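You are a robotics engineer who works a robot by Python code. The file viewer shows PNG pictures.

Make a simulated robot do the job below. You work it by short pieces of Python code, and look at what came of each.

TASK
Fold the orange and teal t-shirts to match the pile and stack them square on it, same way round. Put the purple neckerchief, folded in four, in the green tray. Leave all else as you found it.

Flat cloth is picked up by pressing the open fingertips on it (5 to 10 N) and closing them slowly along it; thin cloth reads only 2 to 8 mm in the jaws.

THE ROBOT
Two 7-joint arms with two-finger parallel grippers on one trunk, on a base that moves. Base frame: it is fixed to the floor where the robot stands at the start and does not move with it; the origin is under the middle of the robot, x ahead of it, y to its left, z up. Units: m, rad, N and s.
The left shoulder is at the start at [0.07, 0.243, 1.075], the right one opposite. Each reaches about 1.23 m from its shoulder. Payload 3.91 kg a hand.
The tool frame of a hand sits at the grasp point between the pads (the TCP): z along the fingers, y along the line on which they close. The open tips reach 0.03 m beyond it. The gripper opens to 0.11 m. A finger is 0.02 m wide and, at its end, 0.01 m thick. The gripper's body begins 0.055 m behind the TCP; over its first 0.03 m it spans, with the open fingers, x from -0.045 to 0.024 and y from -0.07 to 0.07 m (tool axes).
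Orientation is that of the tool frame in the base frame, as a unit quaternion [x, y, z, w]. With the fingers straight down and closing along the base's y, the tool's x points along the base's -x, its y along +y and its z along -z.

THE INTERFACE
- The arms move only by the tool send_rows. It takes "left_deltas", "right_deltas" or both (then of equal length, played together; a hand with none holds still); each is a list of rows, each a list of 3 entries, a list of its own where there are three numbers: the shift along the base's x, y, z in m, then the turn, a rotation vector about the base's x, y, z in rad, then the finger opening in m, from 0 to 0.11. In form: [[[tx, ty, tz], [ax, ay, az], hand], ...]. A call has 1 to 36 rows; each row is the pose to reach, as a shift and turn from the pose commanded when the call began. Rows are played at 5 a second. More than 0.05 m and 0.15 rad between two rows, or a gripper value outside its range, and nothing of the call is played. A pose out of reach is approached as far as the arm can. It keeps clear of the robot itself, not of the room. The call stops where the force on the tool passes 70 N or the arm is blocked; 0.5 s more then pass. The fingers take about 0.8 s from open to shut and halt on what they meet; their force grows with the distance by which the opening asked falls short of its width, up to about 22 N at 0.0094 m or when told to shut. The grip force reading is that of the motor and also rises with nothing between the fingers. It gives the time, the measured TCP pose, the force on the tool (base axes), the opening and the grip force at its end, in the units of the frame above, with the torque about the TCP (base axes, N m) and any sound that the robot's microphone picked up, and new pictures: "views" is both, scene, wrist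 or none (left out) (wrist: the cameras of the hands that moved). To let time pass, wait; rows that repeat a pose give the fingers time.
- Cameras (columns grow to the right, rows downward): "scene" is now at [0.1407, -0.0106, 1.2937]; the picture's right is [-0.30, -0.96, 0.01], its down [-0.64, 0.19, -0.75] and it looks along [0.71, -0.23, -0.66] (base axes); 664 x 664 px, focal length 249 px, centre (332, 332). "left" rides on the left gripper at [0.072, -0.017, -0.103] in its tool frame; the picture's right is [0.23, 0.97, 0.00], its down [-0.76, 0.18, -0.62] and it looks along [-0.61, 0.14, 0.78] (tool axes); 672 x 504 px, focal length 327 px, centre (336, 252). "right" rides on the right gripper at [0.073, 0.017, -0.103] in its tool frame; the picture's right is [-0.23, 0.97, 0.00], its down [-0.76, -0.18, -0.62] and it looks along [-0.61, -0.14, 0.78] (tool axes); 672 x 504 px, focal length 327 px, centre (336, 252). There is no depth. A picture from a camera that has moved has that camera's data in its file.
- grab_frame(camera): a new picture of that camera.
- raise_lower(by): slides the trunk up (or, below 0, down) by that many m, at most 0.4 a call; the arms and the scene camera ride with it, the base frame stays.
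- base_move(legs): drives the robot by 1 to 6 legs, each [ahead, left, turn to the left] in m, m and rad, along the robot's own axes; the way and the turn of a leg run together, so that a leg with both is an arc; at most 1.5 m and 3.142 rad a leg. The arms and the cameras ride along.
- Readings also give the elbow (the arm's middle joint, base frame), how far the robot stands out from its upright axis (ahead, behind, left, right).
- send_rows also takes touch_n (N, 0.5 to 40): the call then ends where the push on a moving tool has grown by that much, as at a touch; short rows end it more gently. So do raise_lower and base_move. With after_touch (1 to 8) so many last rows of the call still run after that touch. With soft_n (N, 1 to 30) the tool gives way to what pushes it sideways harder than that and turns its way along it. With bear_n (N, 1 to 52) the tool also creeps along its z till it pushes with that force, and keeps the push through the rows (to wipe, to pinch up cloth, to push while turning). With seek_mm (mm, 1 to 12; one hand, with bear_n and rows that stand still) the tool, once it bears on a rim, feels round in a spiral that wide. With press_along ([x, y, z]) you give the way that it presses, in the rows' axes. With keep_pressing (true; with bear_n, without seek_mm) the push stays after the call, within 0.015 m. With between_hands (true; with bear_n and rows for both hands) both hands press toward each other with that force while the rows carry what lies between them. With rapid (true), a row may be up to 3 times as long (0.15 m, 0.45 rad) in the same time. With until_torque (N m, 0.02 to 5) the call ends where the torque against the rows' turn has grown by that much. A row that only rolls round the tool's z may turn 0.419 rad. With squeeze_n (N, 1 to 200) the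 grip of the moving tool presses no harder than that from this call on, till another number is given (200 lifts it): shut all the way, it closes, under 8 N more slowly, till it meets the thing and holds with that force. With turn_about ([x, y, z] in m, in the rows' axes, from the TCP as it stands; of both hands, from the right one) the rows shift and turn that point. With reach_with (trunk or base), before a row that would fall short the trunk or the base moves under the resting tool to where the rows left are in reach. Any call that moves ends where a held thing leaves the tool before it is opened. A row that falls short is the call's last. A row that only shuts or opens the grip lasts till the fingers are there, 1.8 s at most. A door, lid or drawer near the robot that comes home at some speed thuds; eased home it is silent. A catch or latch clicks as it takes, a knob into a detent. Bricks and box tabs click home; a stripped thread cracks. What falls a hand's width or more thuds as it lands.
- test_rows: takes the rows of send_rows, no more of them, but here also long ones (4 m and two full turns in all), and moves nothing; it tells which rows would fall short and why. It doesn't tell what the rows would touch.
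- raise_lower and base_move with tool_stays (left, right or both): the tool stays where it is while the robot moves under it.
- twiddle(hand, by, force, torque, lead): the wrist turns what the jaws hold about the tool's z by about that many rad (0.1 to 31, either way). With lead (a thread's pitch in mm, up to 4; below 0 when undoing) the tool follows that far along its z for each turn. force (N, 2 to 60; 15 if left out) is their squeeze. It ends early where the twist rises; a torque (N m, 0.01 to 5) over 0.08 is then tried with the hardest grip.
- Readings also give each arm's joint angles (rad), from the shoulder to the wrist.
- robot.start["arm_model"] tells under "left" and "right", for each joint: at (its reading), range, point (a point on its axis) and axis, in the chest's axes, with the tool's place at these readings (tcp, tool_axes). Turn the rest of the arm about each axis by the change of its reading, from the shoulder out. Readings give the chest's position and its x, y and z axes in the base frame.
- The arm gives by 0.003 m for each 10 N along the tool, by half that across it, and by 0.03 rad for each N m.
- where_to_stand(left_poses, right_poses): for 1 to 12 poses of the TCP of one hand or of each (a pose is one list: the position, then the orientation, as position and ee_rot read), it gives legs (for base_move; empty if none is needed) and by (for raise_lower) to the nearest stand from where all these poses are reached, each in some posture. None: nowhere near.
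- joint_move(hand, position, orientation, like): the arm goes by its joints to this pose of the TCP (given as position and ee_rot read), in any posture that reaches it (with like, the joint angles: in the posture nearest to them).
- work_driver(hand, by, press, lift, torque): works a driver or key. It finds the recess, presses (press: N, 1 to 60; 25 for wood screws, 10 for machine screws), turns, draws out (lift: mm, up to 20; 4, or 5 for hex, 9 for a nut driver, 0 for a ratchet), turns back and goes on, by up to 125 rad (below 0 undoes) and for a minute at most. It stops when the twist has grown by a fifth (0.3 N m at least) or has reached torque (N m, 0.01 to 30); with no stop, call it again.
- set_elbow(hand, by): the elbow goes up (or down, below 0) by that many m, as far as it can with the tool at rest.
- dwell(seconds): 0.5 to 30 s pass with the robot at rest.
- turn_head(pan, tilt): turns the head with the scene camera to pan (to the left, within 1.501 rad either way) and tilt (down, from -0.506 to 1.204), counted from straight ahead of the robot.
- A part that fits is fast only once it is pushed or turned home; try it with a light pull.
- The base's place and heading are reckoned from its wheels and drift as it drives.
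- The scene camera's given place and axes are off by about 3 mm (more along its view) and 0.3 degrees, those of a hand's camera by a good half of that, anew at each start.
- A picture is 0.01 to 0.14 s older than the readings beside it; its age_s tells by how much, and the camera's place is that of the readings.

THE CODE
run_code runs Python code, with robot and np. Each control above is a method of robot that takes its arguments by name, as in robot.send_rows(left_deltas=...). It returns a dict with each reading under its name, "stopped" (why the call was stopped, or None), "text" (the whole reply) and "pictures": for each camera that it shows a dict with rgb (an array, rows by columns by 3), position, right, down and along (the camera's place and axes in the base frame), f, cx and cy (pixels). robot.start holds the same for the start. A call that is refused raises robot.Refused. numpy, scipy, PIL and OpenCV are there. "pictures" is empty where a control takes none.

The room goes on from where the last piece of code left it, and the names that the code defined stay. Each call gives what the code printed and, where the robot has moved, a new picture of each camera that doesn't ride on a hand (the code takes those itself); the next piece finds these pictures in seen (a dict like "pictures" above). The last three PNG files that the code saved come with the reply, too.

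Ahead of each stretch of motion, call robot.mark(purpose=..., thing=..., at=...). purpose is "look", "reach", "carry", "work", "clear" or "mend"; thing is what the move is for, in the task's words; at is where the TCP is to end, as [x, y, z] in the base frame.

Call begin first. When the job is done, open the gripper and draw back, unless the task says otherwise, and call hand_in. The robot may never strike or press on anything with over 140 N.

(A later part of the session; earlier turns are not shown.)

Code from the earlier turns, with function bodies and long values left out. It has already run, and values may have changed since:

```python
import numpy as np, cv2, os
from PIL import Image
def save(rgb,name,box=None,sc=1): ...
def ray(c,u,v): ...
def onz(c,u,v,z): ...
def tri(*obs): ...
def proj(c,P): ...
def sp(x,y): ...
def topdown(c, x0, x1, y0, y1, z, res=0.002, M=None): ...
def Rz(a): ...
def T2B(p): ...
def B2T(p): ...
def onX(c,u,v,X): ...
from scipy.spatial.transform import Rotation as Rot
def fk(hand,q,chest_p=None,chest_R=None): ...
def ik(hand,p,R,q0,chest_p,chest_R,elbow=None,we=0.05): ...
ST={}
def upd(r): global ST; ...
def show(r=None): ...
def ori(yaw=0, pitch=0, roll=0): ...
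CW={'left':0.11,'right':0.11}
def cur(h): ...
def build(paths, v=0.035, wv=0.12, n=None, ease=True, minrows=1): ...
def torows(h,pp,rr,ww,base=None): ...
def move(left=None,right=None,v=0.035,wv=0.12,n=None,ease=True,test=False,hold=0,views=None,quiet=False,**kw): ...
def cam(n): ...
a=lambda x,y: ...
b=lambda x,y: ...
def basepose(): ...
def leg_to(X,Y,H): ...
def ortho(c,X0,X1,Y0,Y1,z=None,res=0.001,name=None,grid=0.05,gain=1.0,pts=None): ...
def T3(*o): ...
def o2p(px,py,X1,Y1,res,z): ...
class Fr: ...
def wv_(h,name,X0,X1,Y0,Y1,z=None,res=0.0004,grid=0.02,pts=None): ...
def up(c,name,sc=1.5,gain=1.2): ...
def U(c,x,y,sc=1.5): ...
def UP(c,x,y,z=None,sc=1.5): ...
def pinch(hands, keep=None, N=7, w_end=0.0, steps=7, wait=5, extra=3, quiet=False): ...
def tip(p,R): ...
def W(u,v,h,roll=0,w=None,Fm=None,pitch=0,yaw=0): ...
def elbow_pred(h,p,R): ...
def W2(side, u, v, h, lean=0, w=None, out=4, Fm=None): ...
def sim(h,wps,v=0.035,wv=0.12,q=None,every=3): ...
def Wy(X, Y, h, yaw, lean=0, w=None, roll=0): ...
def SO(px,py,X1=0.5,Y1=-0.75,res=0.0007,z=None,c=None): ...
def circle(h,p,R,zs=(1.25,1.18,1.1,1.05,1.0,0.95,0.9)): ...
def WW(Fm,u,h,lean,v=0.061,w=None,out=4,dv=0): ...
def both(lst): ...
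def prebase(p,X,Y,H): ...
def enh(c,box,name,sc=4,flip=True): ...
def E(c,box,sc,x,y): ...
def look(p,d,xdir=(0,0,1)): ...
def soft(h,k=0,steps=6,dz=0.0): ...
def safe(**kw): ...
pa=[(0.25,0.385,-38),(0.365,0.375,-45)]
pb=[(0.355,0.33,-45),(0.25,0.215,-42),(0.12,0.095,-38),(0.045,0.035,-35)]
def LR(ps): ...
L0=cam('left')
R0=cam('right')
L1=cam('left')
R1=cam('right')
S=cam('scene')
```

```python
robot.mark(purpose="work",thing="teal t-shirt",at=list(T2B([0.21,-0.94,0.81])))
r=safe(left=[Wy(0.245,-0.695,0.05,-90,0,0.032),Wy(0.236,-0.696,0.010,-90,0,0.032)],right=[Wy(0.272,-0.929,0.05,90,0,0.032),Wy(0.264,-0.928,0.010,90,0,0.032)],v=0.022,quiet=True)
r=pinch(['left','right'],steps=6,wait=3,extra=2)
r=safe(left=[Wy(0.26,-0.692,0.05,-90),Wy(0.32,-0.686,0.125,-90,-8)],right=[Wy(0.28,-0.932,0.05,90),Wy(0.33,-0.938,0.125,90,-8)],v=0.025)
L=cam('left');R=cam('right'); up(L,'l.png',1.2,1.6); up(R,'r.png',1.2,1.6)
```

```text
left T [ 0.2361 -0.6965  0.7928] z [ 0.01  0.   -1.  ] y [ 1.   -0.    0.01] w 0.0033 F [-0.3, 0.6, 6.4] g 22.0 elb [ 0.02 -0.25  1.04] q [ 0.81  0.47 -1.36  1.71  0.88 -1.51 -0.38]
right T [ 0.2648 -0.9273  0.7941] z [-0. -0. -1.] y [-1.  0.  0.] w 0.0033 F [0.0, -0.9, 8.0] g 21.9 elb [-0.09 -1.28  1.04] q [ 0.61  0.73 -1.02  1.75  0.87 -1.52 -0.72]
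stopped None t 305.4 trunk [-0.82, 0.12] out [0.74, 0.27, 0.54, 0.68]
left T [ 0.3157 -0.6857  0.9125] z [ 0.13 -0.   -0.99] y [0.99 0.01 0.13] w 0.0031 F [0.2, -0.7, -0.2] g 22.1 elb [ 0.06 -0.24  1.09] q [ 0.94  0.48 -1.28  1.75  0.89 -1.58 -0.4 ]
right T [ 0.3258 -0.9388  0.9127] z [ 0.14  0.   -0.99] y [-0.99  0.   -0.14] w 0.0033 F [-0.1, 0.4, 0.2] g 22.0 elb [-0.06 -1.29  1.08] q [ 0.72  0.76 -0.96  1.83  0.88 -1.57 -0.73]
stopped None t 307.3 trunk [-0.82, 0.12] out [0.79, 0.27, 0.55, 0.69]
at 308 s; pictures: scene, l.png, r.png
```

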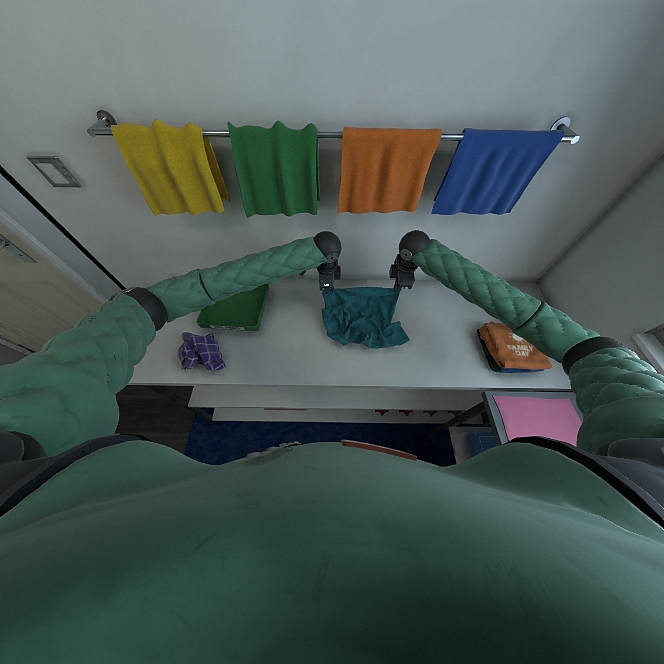

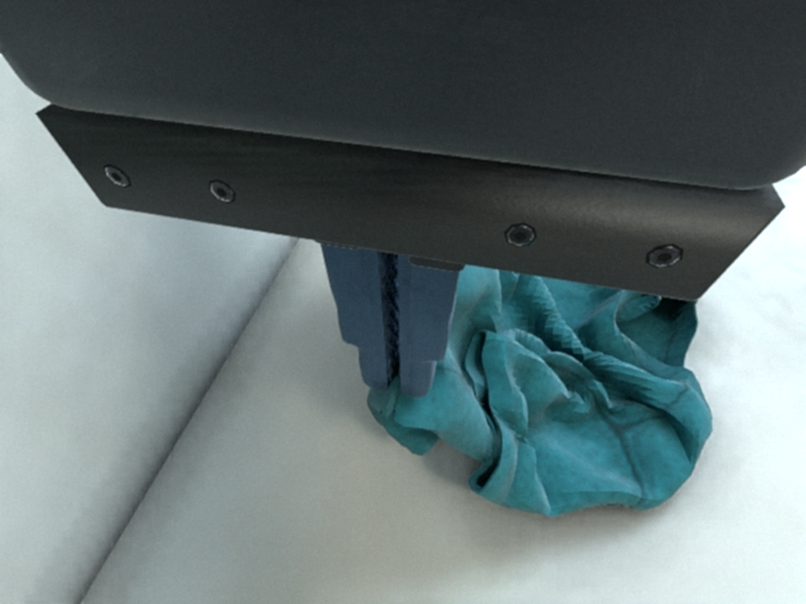

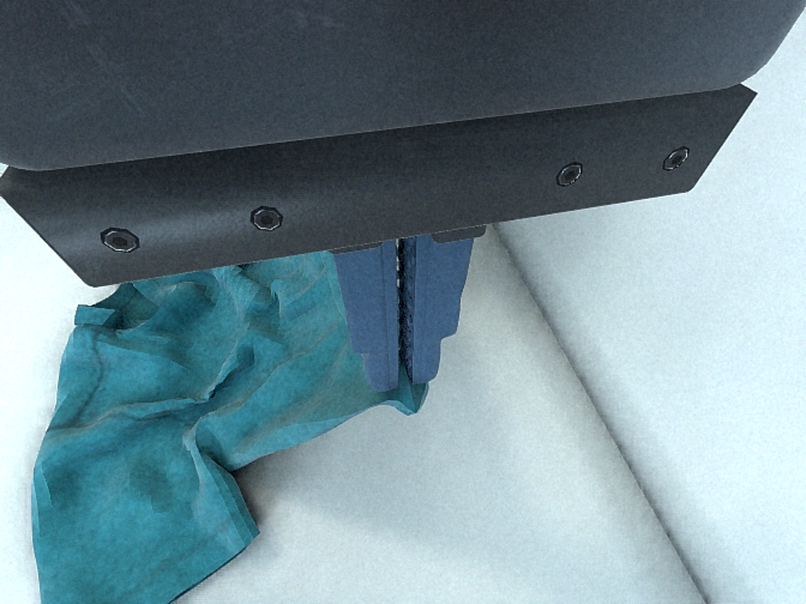

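```python
ps=[(0.355,0.108,-12),(0.335,0.078,-14),(0.27,0.048,-16),(0.20,0.022,-16)]
r=safe(left=[Wy(X,-0.688,h,-90,l) for X,h,l in ps],right=[Wy(X+0.01,-0.937,h,90,l) for X,h,l in ps],v=0.025)
L=cam('left');R=cam('right'); up(L,'l.png',1.2,1.6); up(R,'r.png',1.2,1.6)
S=cam('scene'); ortho(S,-0.08,0.5,-1.15,-0.45,res=0.0007,name='b.png',gain=1.7)
```

```text
left T [ 0.1911 -0.6877  0.8123] z [ 0.27  0.   -0.96] y [ 0.96 -0.    0.27] w 0.0031 F [0.3, -0.1, 0.2] g 21.7 elb [-0.01 -0.21  1.03] q [ 0.77  0.54 -1.41  1.92  0.56 -1.48 -0.22]
right T [ 0.2006 -0.9364  0.8121] z [ 0.28 -0.   -0.96] y [-0.96 -0.   -0.28] w 0.0033 F [0.1, 0.5, 0.3] g 21.8 elb [-0.16 -1.33  1.05] q [ 0.48  0.86 -1.02  2.01  0.59 -1.36 -0.56]
stopped None t 311.2 trunk [-0.82, 0.12] out [0.66, 0.27, 0.57, 0.73]
at 312 s; pictures: scene, l.png, r.png, b.png
```

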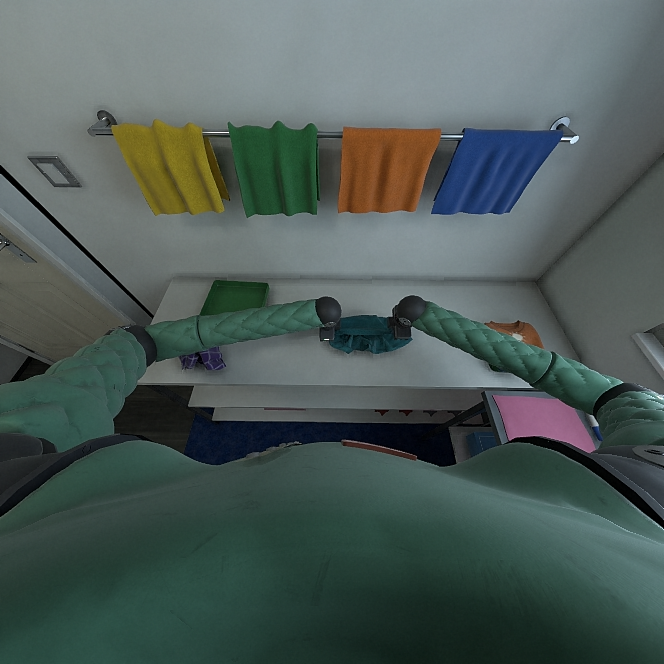

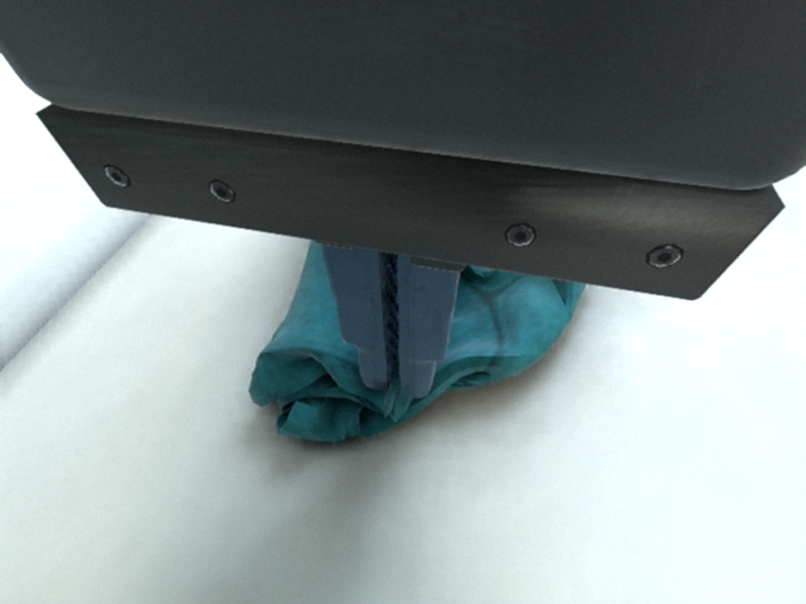

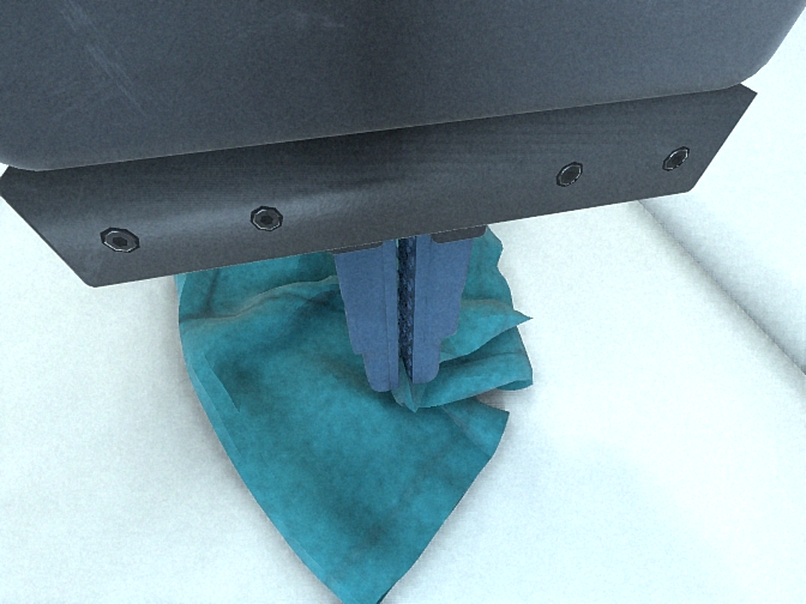

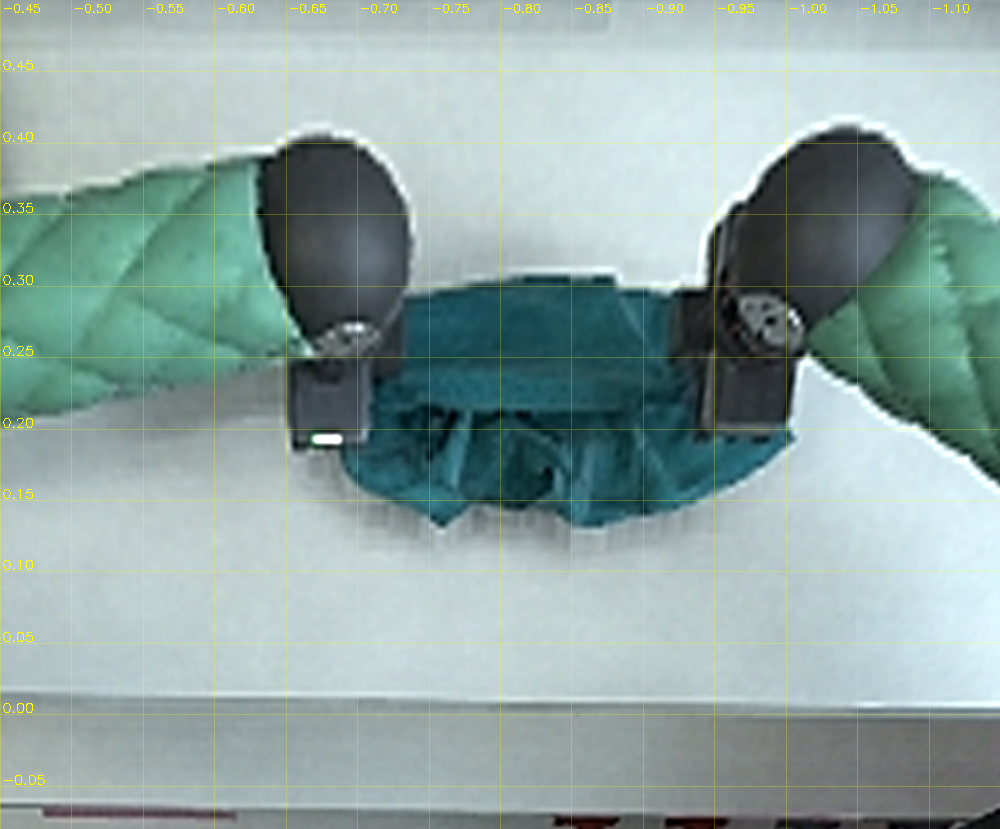

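```python
robot.mark(purpose="reach",thing="teal t-shirt",at=list(T2B([0.28,-0.91,0.82])))
r=move(left=[Wy(0.20,-0.688,0.026,-90,-14,0.03)],right=[Wy(0.21,-0.937,0.026,90,-14,0.03)],n=3,quiet=True)
r=safe(left=[Wy(0.205,-0.675,0.075,-90,-5,0.06),Wy(0.25,-0.68,0.095,-90,0,0.08)],right=[Wy(0.215,-0.945,0.075,90,-5,0.06),Wy(0.26,-0.935,0.095,90,0,0.08)],v=0.03)
L1=cam('left');R1=cam('right'); up(L1,'l.png',1.5,1.7); up(R1,'r.png',1.5,1.7)
S=cam('scene'); ortho(S,0.05,0.4,-1.05,-0.6,z=0.78,res=0.0005,name='b.png',gain=1.9)
```

```text
left T [ 0.2502 -0.6801  0.8868] z [ 0.  0. -1.] y [ 1. -0.  0.] w 0.0796 F [-0.2, 0.2, 0.1] g 0.0 elb [ 0.03 -0.22  1.07] q [ 0.88  0.51 -1.29  1.82  0.97 -1.62 -0.37]
right T [ 0.2606 -0.9347  0.8859] z [-0.01 -0.   -1.  ] y [-1.   -0.    0.01] w 0.0799 F [0.4, 0.0, 0.4] g 0.1 elb [-0.09 -1.3   1.07] q [ 0.66  0.78 -0.97  1.89  0.96 -1.64 -0.68]
stopped None t 313.9 trunk [-0.82, 0.12] out [0.74, 0.27, 0.56, 0.7]
at 314 s; pictures: scene, l.png, r.png, b.png
```

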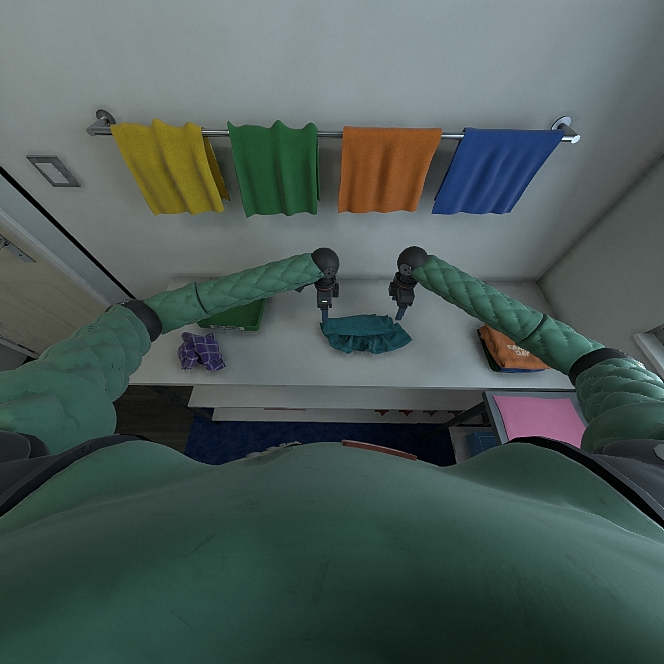

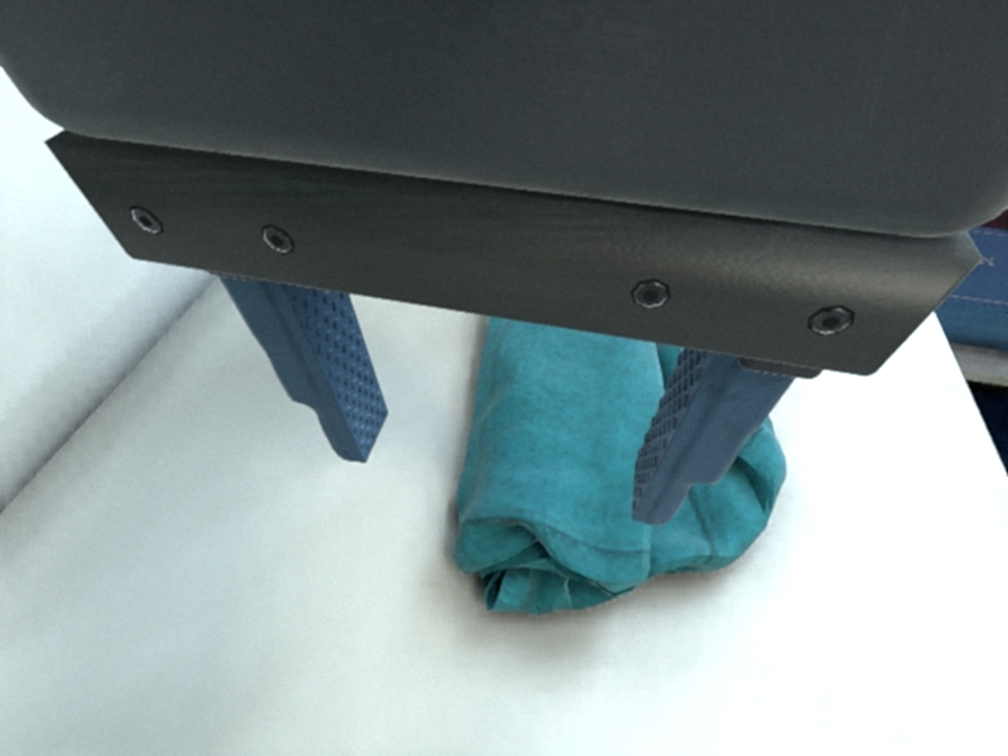

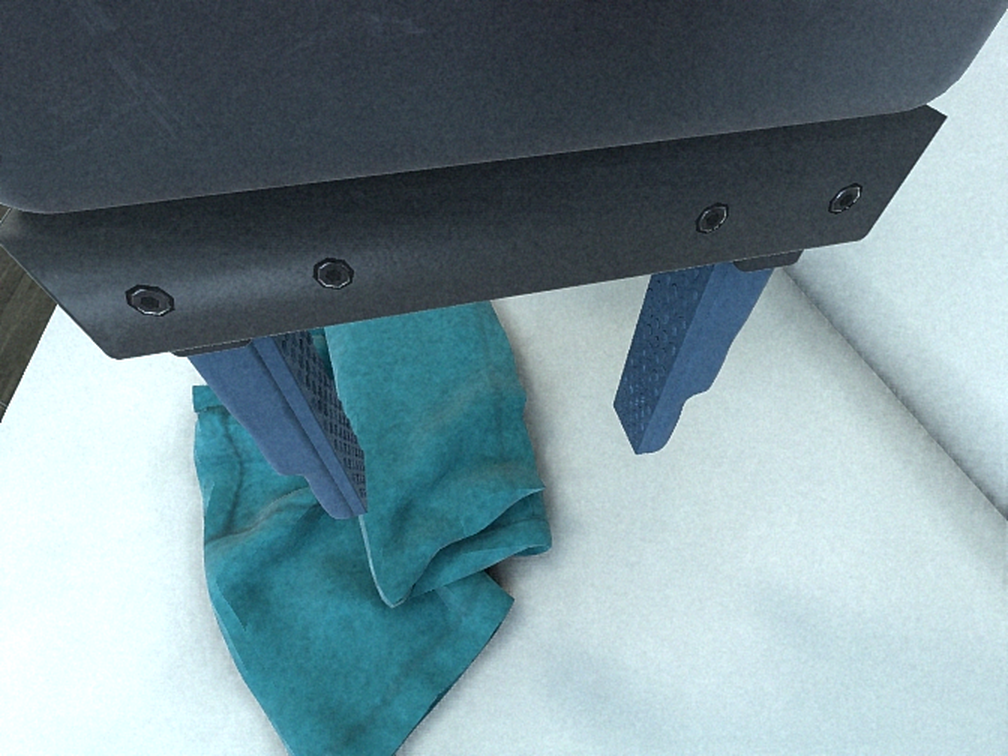

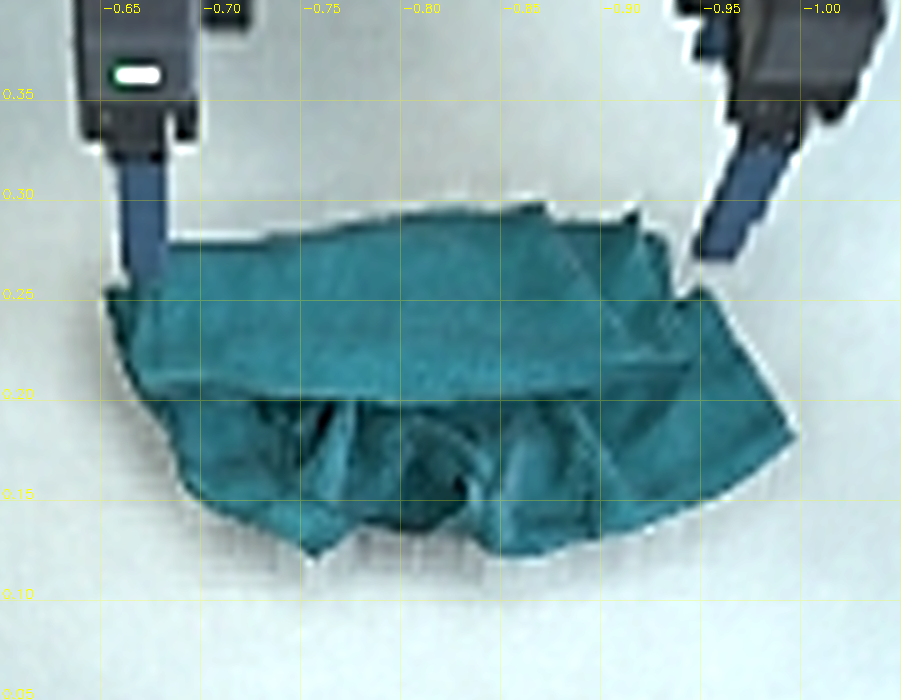

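```python
r=safe(left=[Wy(0.295,-0.695,0.075,-90,10,0.06)],right=[Wy(0.29,-0.905,0.075,90,10,0.06)],v=0.025)
L2=cam('left');R2=cam('right')
enh(L1,(270,290,470,430),'a.png',4.5); enh(L2,(250,250,520,480),'b.png',4)
enh(R1,(230,230,430,430),'c1.png',3.5); enh(R2,(200,250,400,450),'c2.png',3.5)
save(np.hstack([np.array(Image.open('c1.png')),np.array(Image.open('c2.png'))]),'c.png'); os.remove('c1.png'); os.remove('c2.png')
```

```text
left T [ 0.3003 -0.6954  0.8652] z [-0.18 -0.01 -0.98] y [ 0.98 -0.   -0.18] w 0.0598 F [0.0, 0.0, 0.3] g 0.1 elb [ 0.06 -0.27  1.07] q [ 0.91  0.42 -1.26  1.58  1.13 -1.66 -0.5 ]
right T [ 0.2942 -0.9051  0.8653] z [-0.18 -0.   -0.98] y [-0.98  0.    0.18] w 0.0605 F [0.4, -0.2, 0.4] g 0.2 elb [-0.04 -1.25  1.05] q [ 0.72  0.66 -0.99  1.7   1.06 -1.74 -0.73]
stopped None t 314.9 trunk [-0.82, 0.12] out [0.82, 0.27, 0.52, 0.65]
at 315 s; pictures: scene, a.png, b.png, c.png
```

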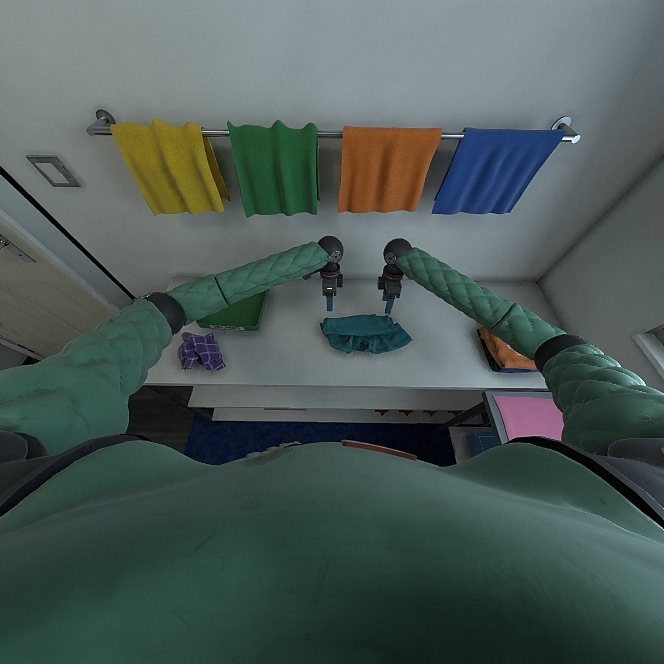

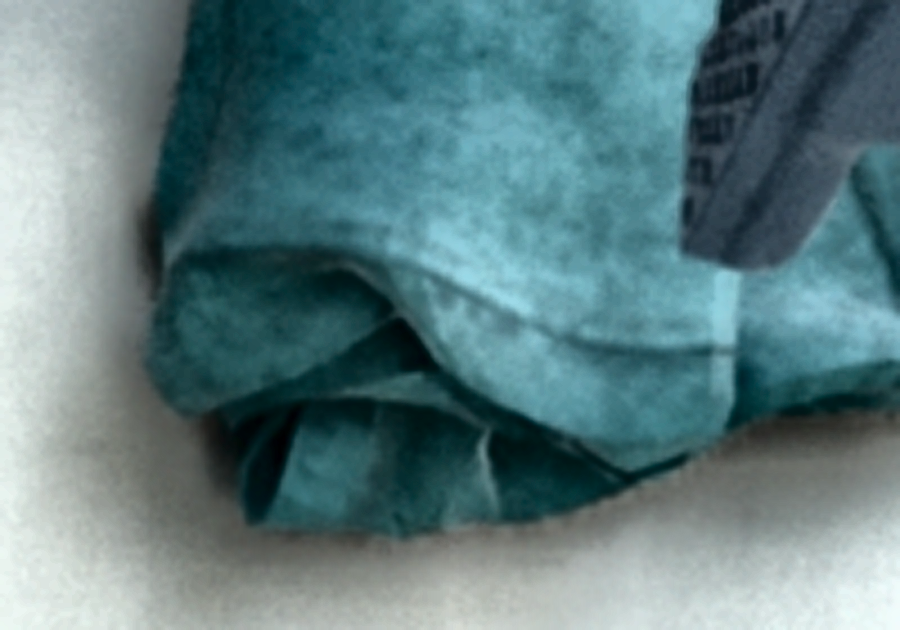

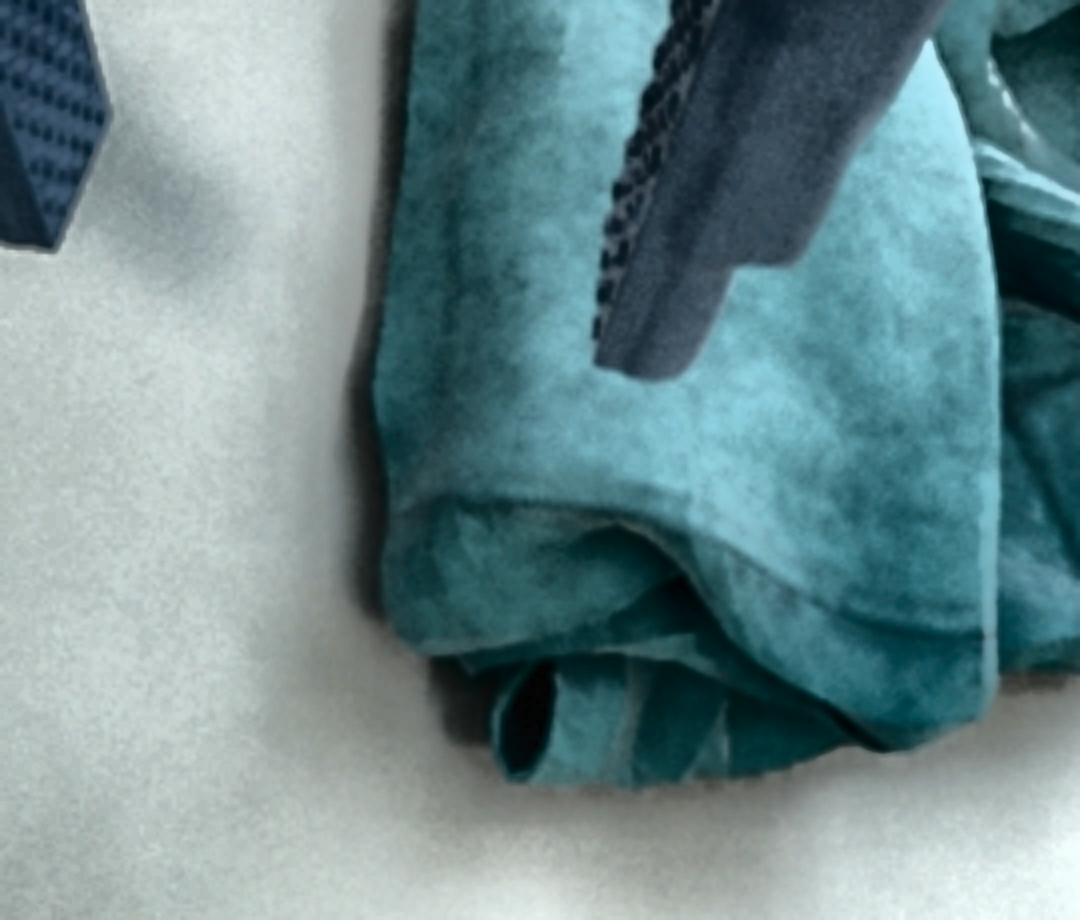

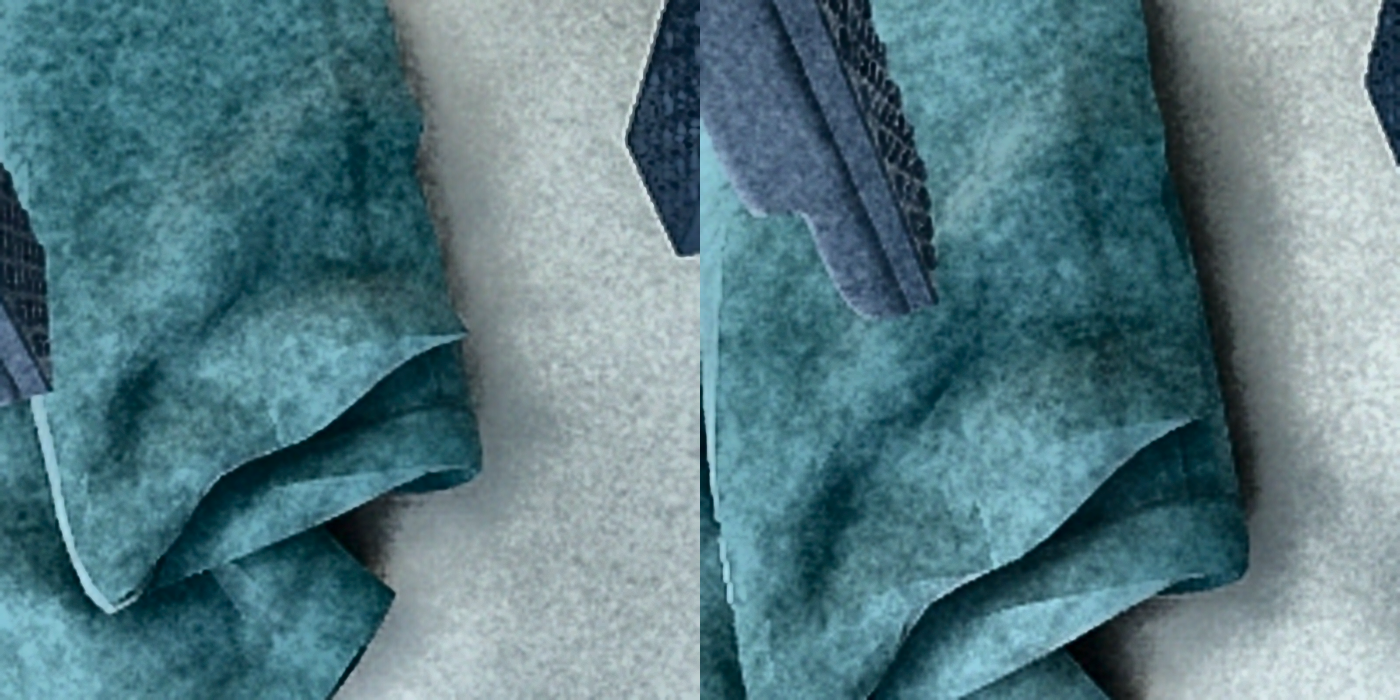

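```python
a_=lambda x,y:E(L1,(270,290),4.5,x,y); b_=lambda x,y:E(L2,(250,250),4,x,y)
print('L corner',T3(a_(168,265),b_(397,512)))
print('L bulge',T3(a_(185,415),b_(420,652)))
print('L notch',T3(a_(400,312),b_(682,572)))
print('L cuff',T3(a_(250,522),b_(512,780)))
print('L seam near',T3(a_(735,348),b_(996,635)))
print('L under',T3(a_(232,428),b_(470,672)))
a_=lambda x,y:E(R1,(230,230),3.5,x,y); b_=lambda x,y:E(R2,(200,250),3.5,x-700,y)
print('R pleat tip',T3(a_(465,334),b_(1197,418)))
print('R seam/hem',T3(a_(472,402),b_(1238,505)))
print('R outer',T3(a_(481,466),b_(1247,572)))
print('R under',T3(a_(392,493),b_(1155,596)))
print('R pleat mid',T3(a_(220,478),b_(930,605)))
ortho(L2,0.18,0.32,-0.78,-0.63,z=0.785,res=0.00025,name='a.png',gain=1.8,grid=0.01)
ortho(R2,0.18,0.32,-0.98,-0.83,z=0.785,res=0.00025,name='b.png',gain=1.8,grid=0.01)
```

```text
L corner (array([ 0.2735, -0.6878,  0.7726]), 0.0013)
L bulge (array([ 0.2656, -0.6699,  0.7669]), 0.0001)
L notch (array([ 0.2371, -0.6828,  0.7927]), 0.0003)
L cuff (array([ 0.252 , -0.6559,  0.7754]), 0.0)
L seam near (array([ 0.1926, -0.687 ,  0.7936]), 0.0003)
L under (array([ 0.2582, -0.6691,  0.7685]), 0.0001)
R pleat tip (array([ 0.2811, -0.9212,  0.7972]), 0.0003)
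R seam/hem (array([ 0.2821, -0.9296,  0.7822]), 0.0018)
R outer (array([ 0.2809, -0.9387,  0.7761]), 0.0008)
R under (array([ 0.2645, -0.936 ,  0.7644]), 0.0007)
R pleat mid (array([ 0.2331, -0.932 ,  0.7832]), 0.0004)
at 315 s; pictures: a.png, b.png
```

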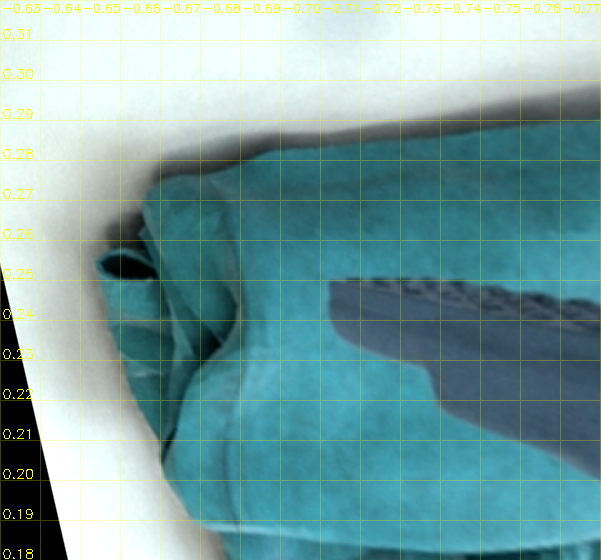

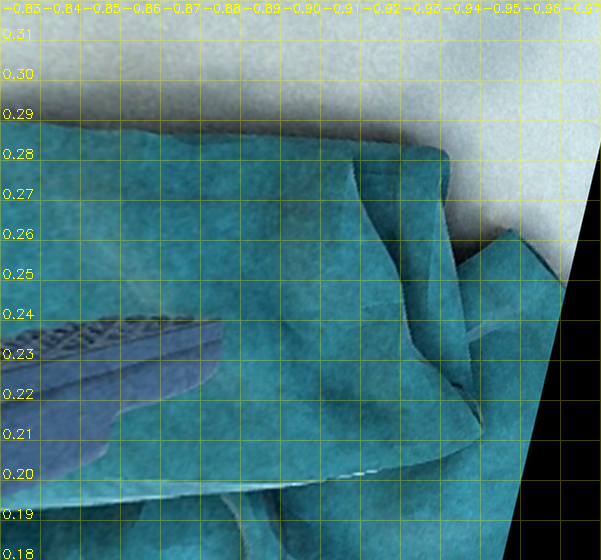

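```python
r=safe(left=[Wy(0.275,-0.688,0.06,-45,0,0.04),Wy(0.262,-0.686,0.045,0,0,0.032)],right=[Wy(0.278,-0.912,0.065,45,0,0.04),Wy(0.268,-0.913,0.052,0,0,0.034)],v=0.025,wv=0.135,quiet=True)
r=safe(left=[Wy(0.262,-0.686,0.012,0,0,0.032)],right=[Wy(0.268,-0.913,0.026,0,0,0.034)],v=0.014,quiet=True)
L=cam('left');R=cam('right'); up(L,'l0.png',1,1.7); up(R,'r0.png',1,1.7)
def soft2(ks,steps=6):
    args={}
    for h,k in ks.items():
        w0=CW[h]; y=Rot.from_quat(ST[h+'_ee_rot']).as_matrix()[:,1]
        args[h+'_deltas']=[[(k*y*(w0-max(w,0.004))/2).tolist(),[0,0,0],float(w)] for w in list(np.linspace(w0,0,steps+1)[1:])+[0,0]]; CW[h]=0.
    return upd(robot.send_rows(**args))
robot.mark(purpose="work",thing="teal t-shirt",at=list(T2B([0.42,-0.95,0.81])))
r=soft2({'left':0,'right':1}); show()
L=cam('left');R=cam('right'); up(L,'l1.png',1,1.7); up(R,'r1.png',1,1.7)
r=safe(left=[Wy(0.262,-0.68,0.10,0,0)],right=[Wy(0.265,-0.915,0.10,0,0)],v=0.02)
L=cam('left');R=cam('right'); up(L,'l2.png',1,1.7); up(R,'r2.png',1,1.7)
def grid(names,out,cols=2):
    ims=[np.array(Image.open(n)) for n in names]; save(np.vstack([np.hstack(ims[i:i+cols]) for i in range(0,len(ims),cols)]),out)
    for n in names: os.remove(n)
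grid(['l0.png','r0.png','l1.png','r1.png','l2.png','r2.png'],'a.png')
```

```text
left T [ 0.2618 -0.6855  0.8028] z [-0.  0. -1.] y [-0.  1.  0.] w 0.0062 F [0.0, -0.2, 0.9] g 3.1 elb [-0.03 -0.28  0.97] q [ 0.64  0.4  -1.06  1.68  0.74 -1.66  1.01]
right T [ 0.2677 -0.8979  0.8173] z [-0.  0. -1.] y [0. 1. 0.] w 0.0024 F [0.0, -0.2, 0.5] g 22.1 elb [-0.13 -1.21  0.96] q [ 0.44  0.57 -0.74  1.78  0.72 -1.71  0.74]
stopped None t 326.6 trunk [-0.82, 0.12] out [0.75, 0.27, 0.52, 0.62]
left T [ 0.2619 -0.6801  0.8913] z [ 0.01  0.   -1.  ] y [0. 1. 0.] w 0.0042 F [0.2, -0.8, -0.4] g 21.4 elb [-0.01 -0.26  1.  ] q [ 0.69  0.42 -1.02  1.8   0.8  -1.79  1.05]
right T [ 0.2652 -0.9154  0.8913] z [ 0.01 -0.   -1.  ] y [ 0.  1. -0.] w 0.0024 F [0.0, 0.5, 0.3] g 21.7 elb [-0.12 -1.23  0.98] q [ 0.48  0.61 -0.69  1.88  0.77 -1.82  0.76]
stopped None t 328.9 trunk [-0.82, 0.12] out [0.75, 0.27, 0.52, 0.63]
at 329 s; pictures: scene, a.png
```

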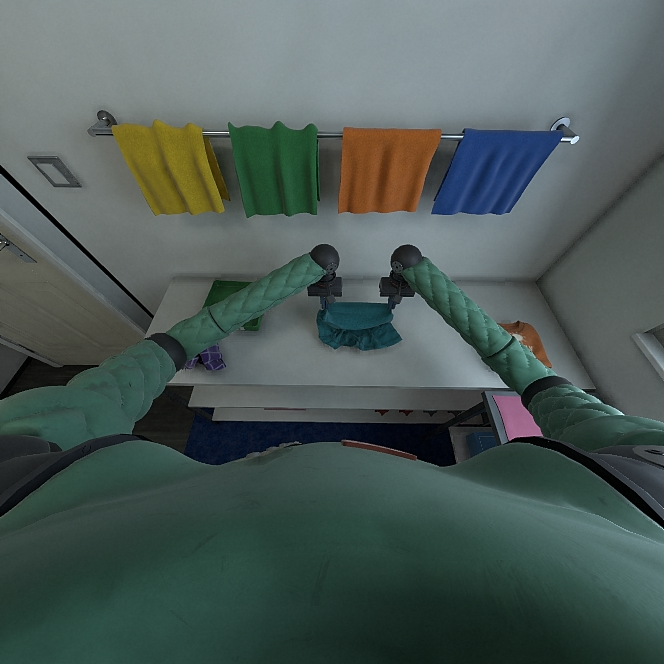

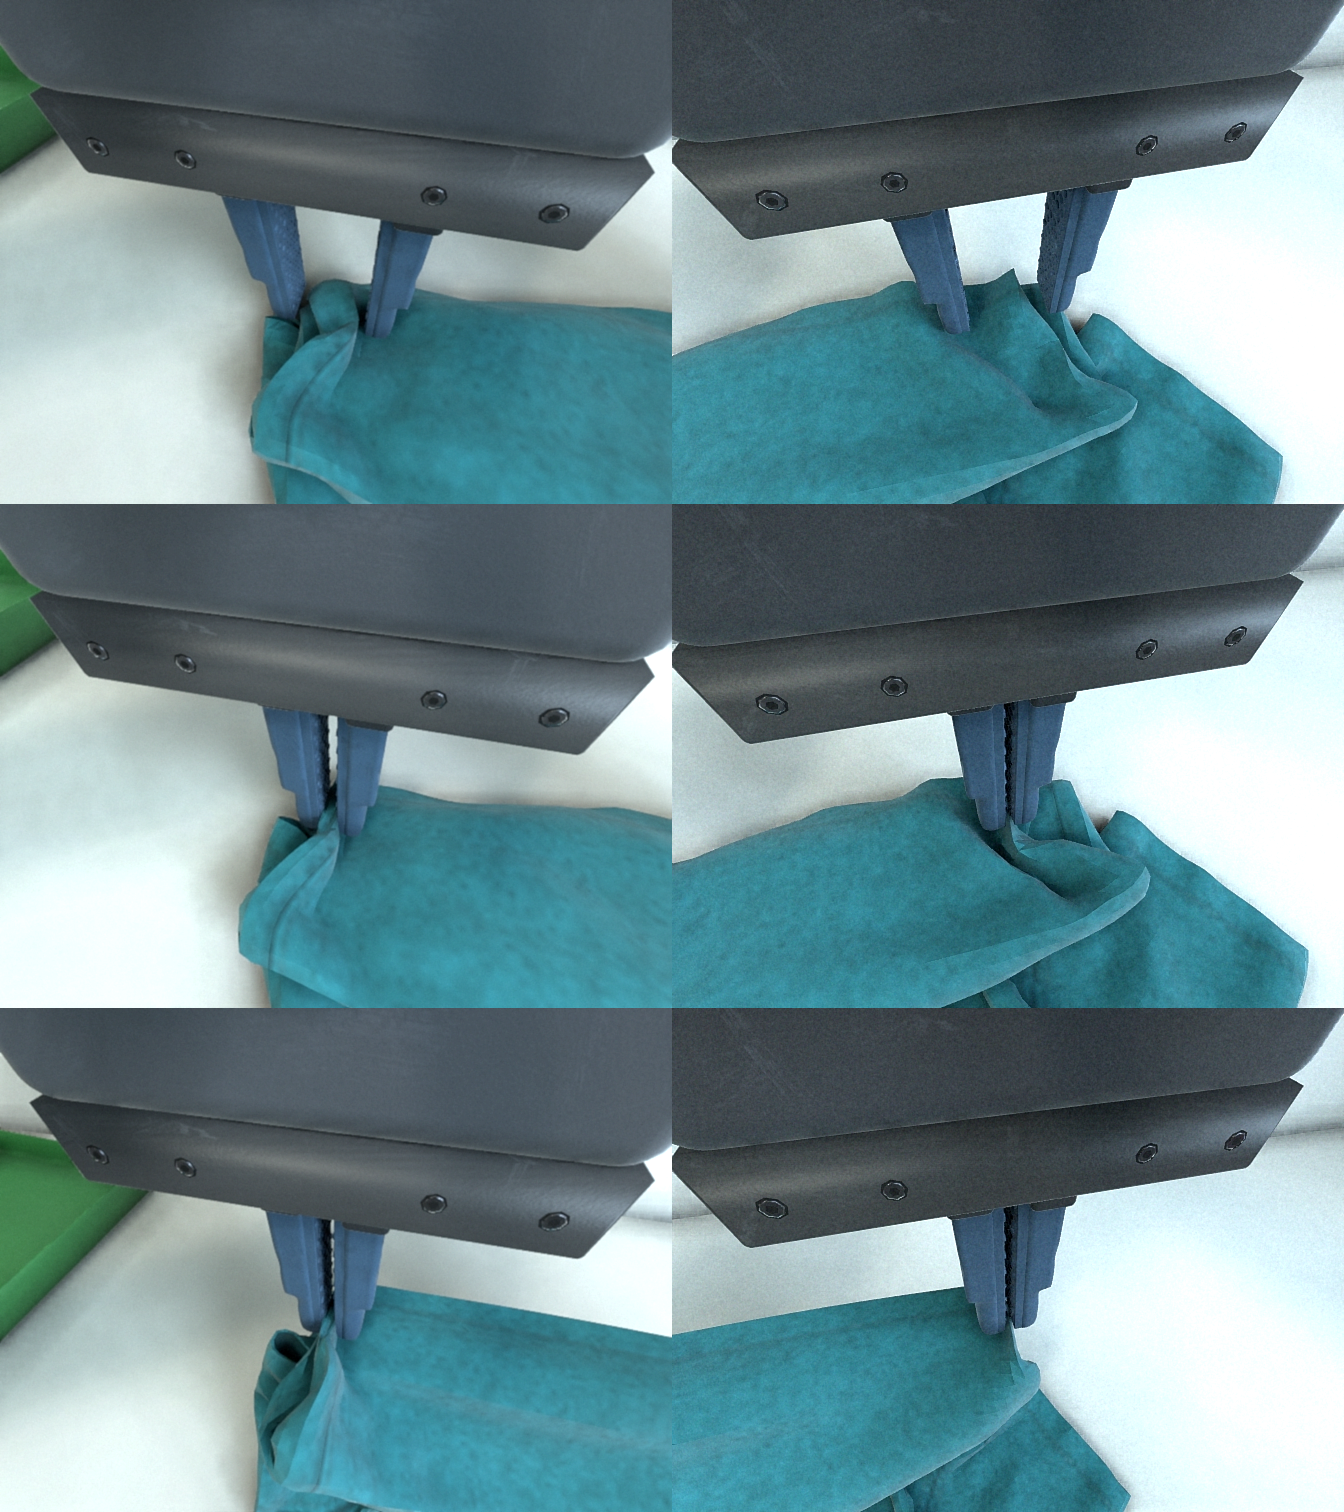

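```python
show()
```

```text
left T [ 0.2619 -0.6801  0.8913] z [ 0.01  0.   -1.  ] y [0. 1. 0.] w 0.0042 F [0.2, -0.8, -0.4] g 21.4 elb [-0.01 -0.26  1.  ] q [ 0.69  0.42 -1.02  1.8   0.8  -1.79  1.05]
right T [ 0.2652 -0.9154  0.8913] z [ 0.01 -0.   -1.  ] y [ 0.  1. -0.] w 0.0024 F [0.0, 0.5, 0.3] g 21.7 elb [-0.12 -1.23  0.98] q [ 0.48  0.61 -0.69  1.88  0.77 -1.82  0.76]
stopped None t 328.9 trunk [-0.82, 0.12] out [0.75, 0.27, 0.52, 0.63]
at 329 s; pictures: none, as the robot has not moved
```

```python
cs=cam('scene'); save(np.asarray(cs['rgb']),'s.png',None,1.5)
cl=cam('left'); cr=cam('right'); up(cl,'l.png'); up(cr,'r.png')
```

```text
at 329 s; pictures: s.png, l.png, r.png
```

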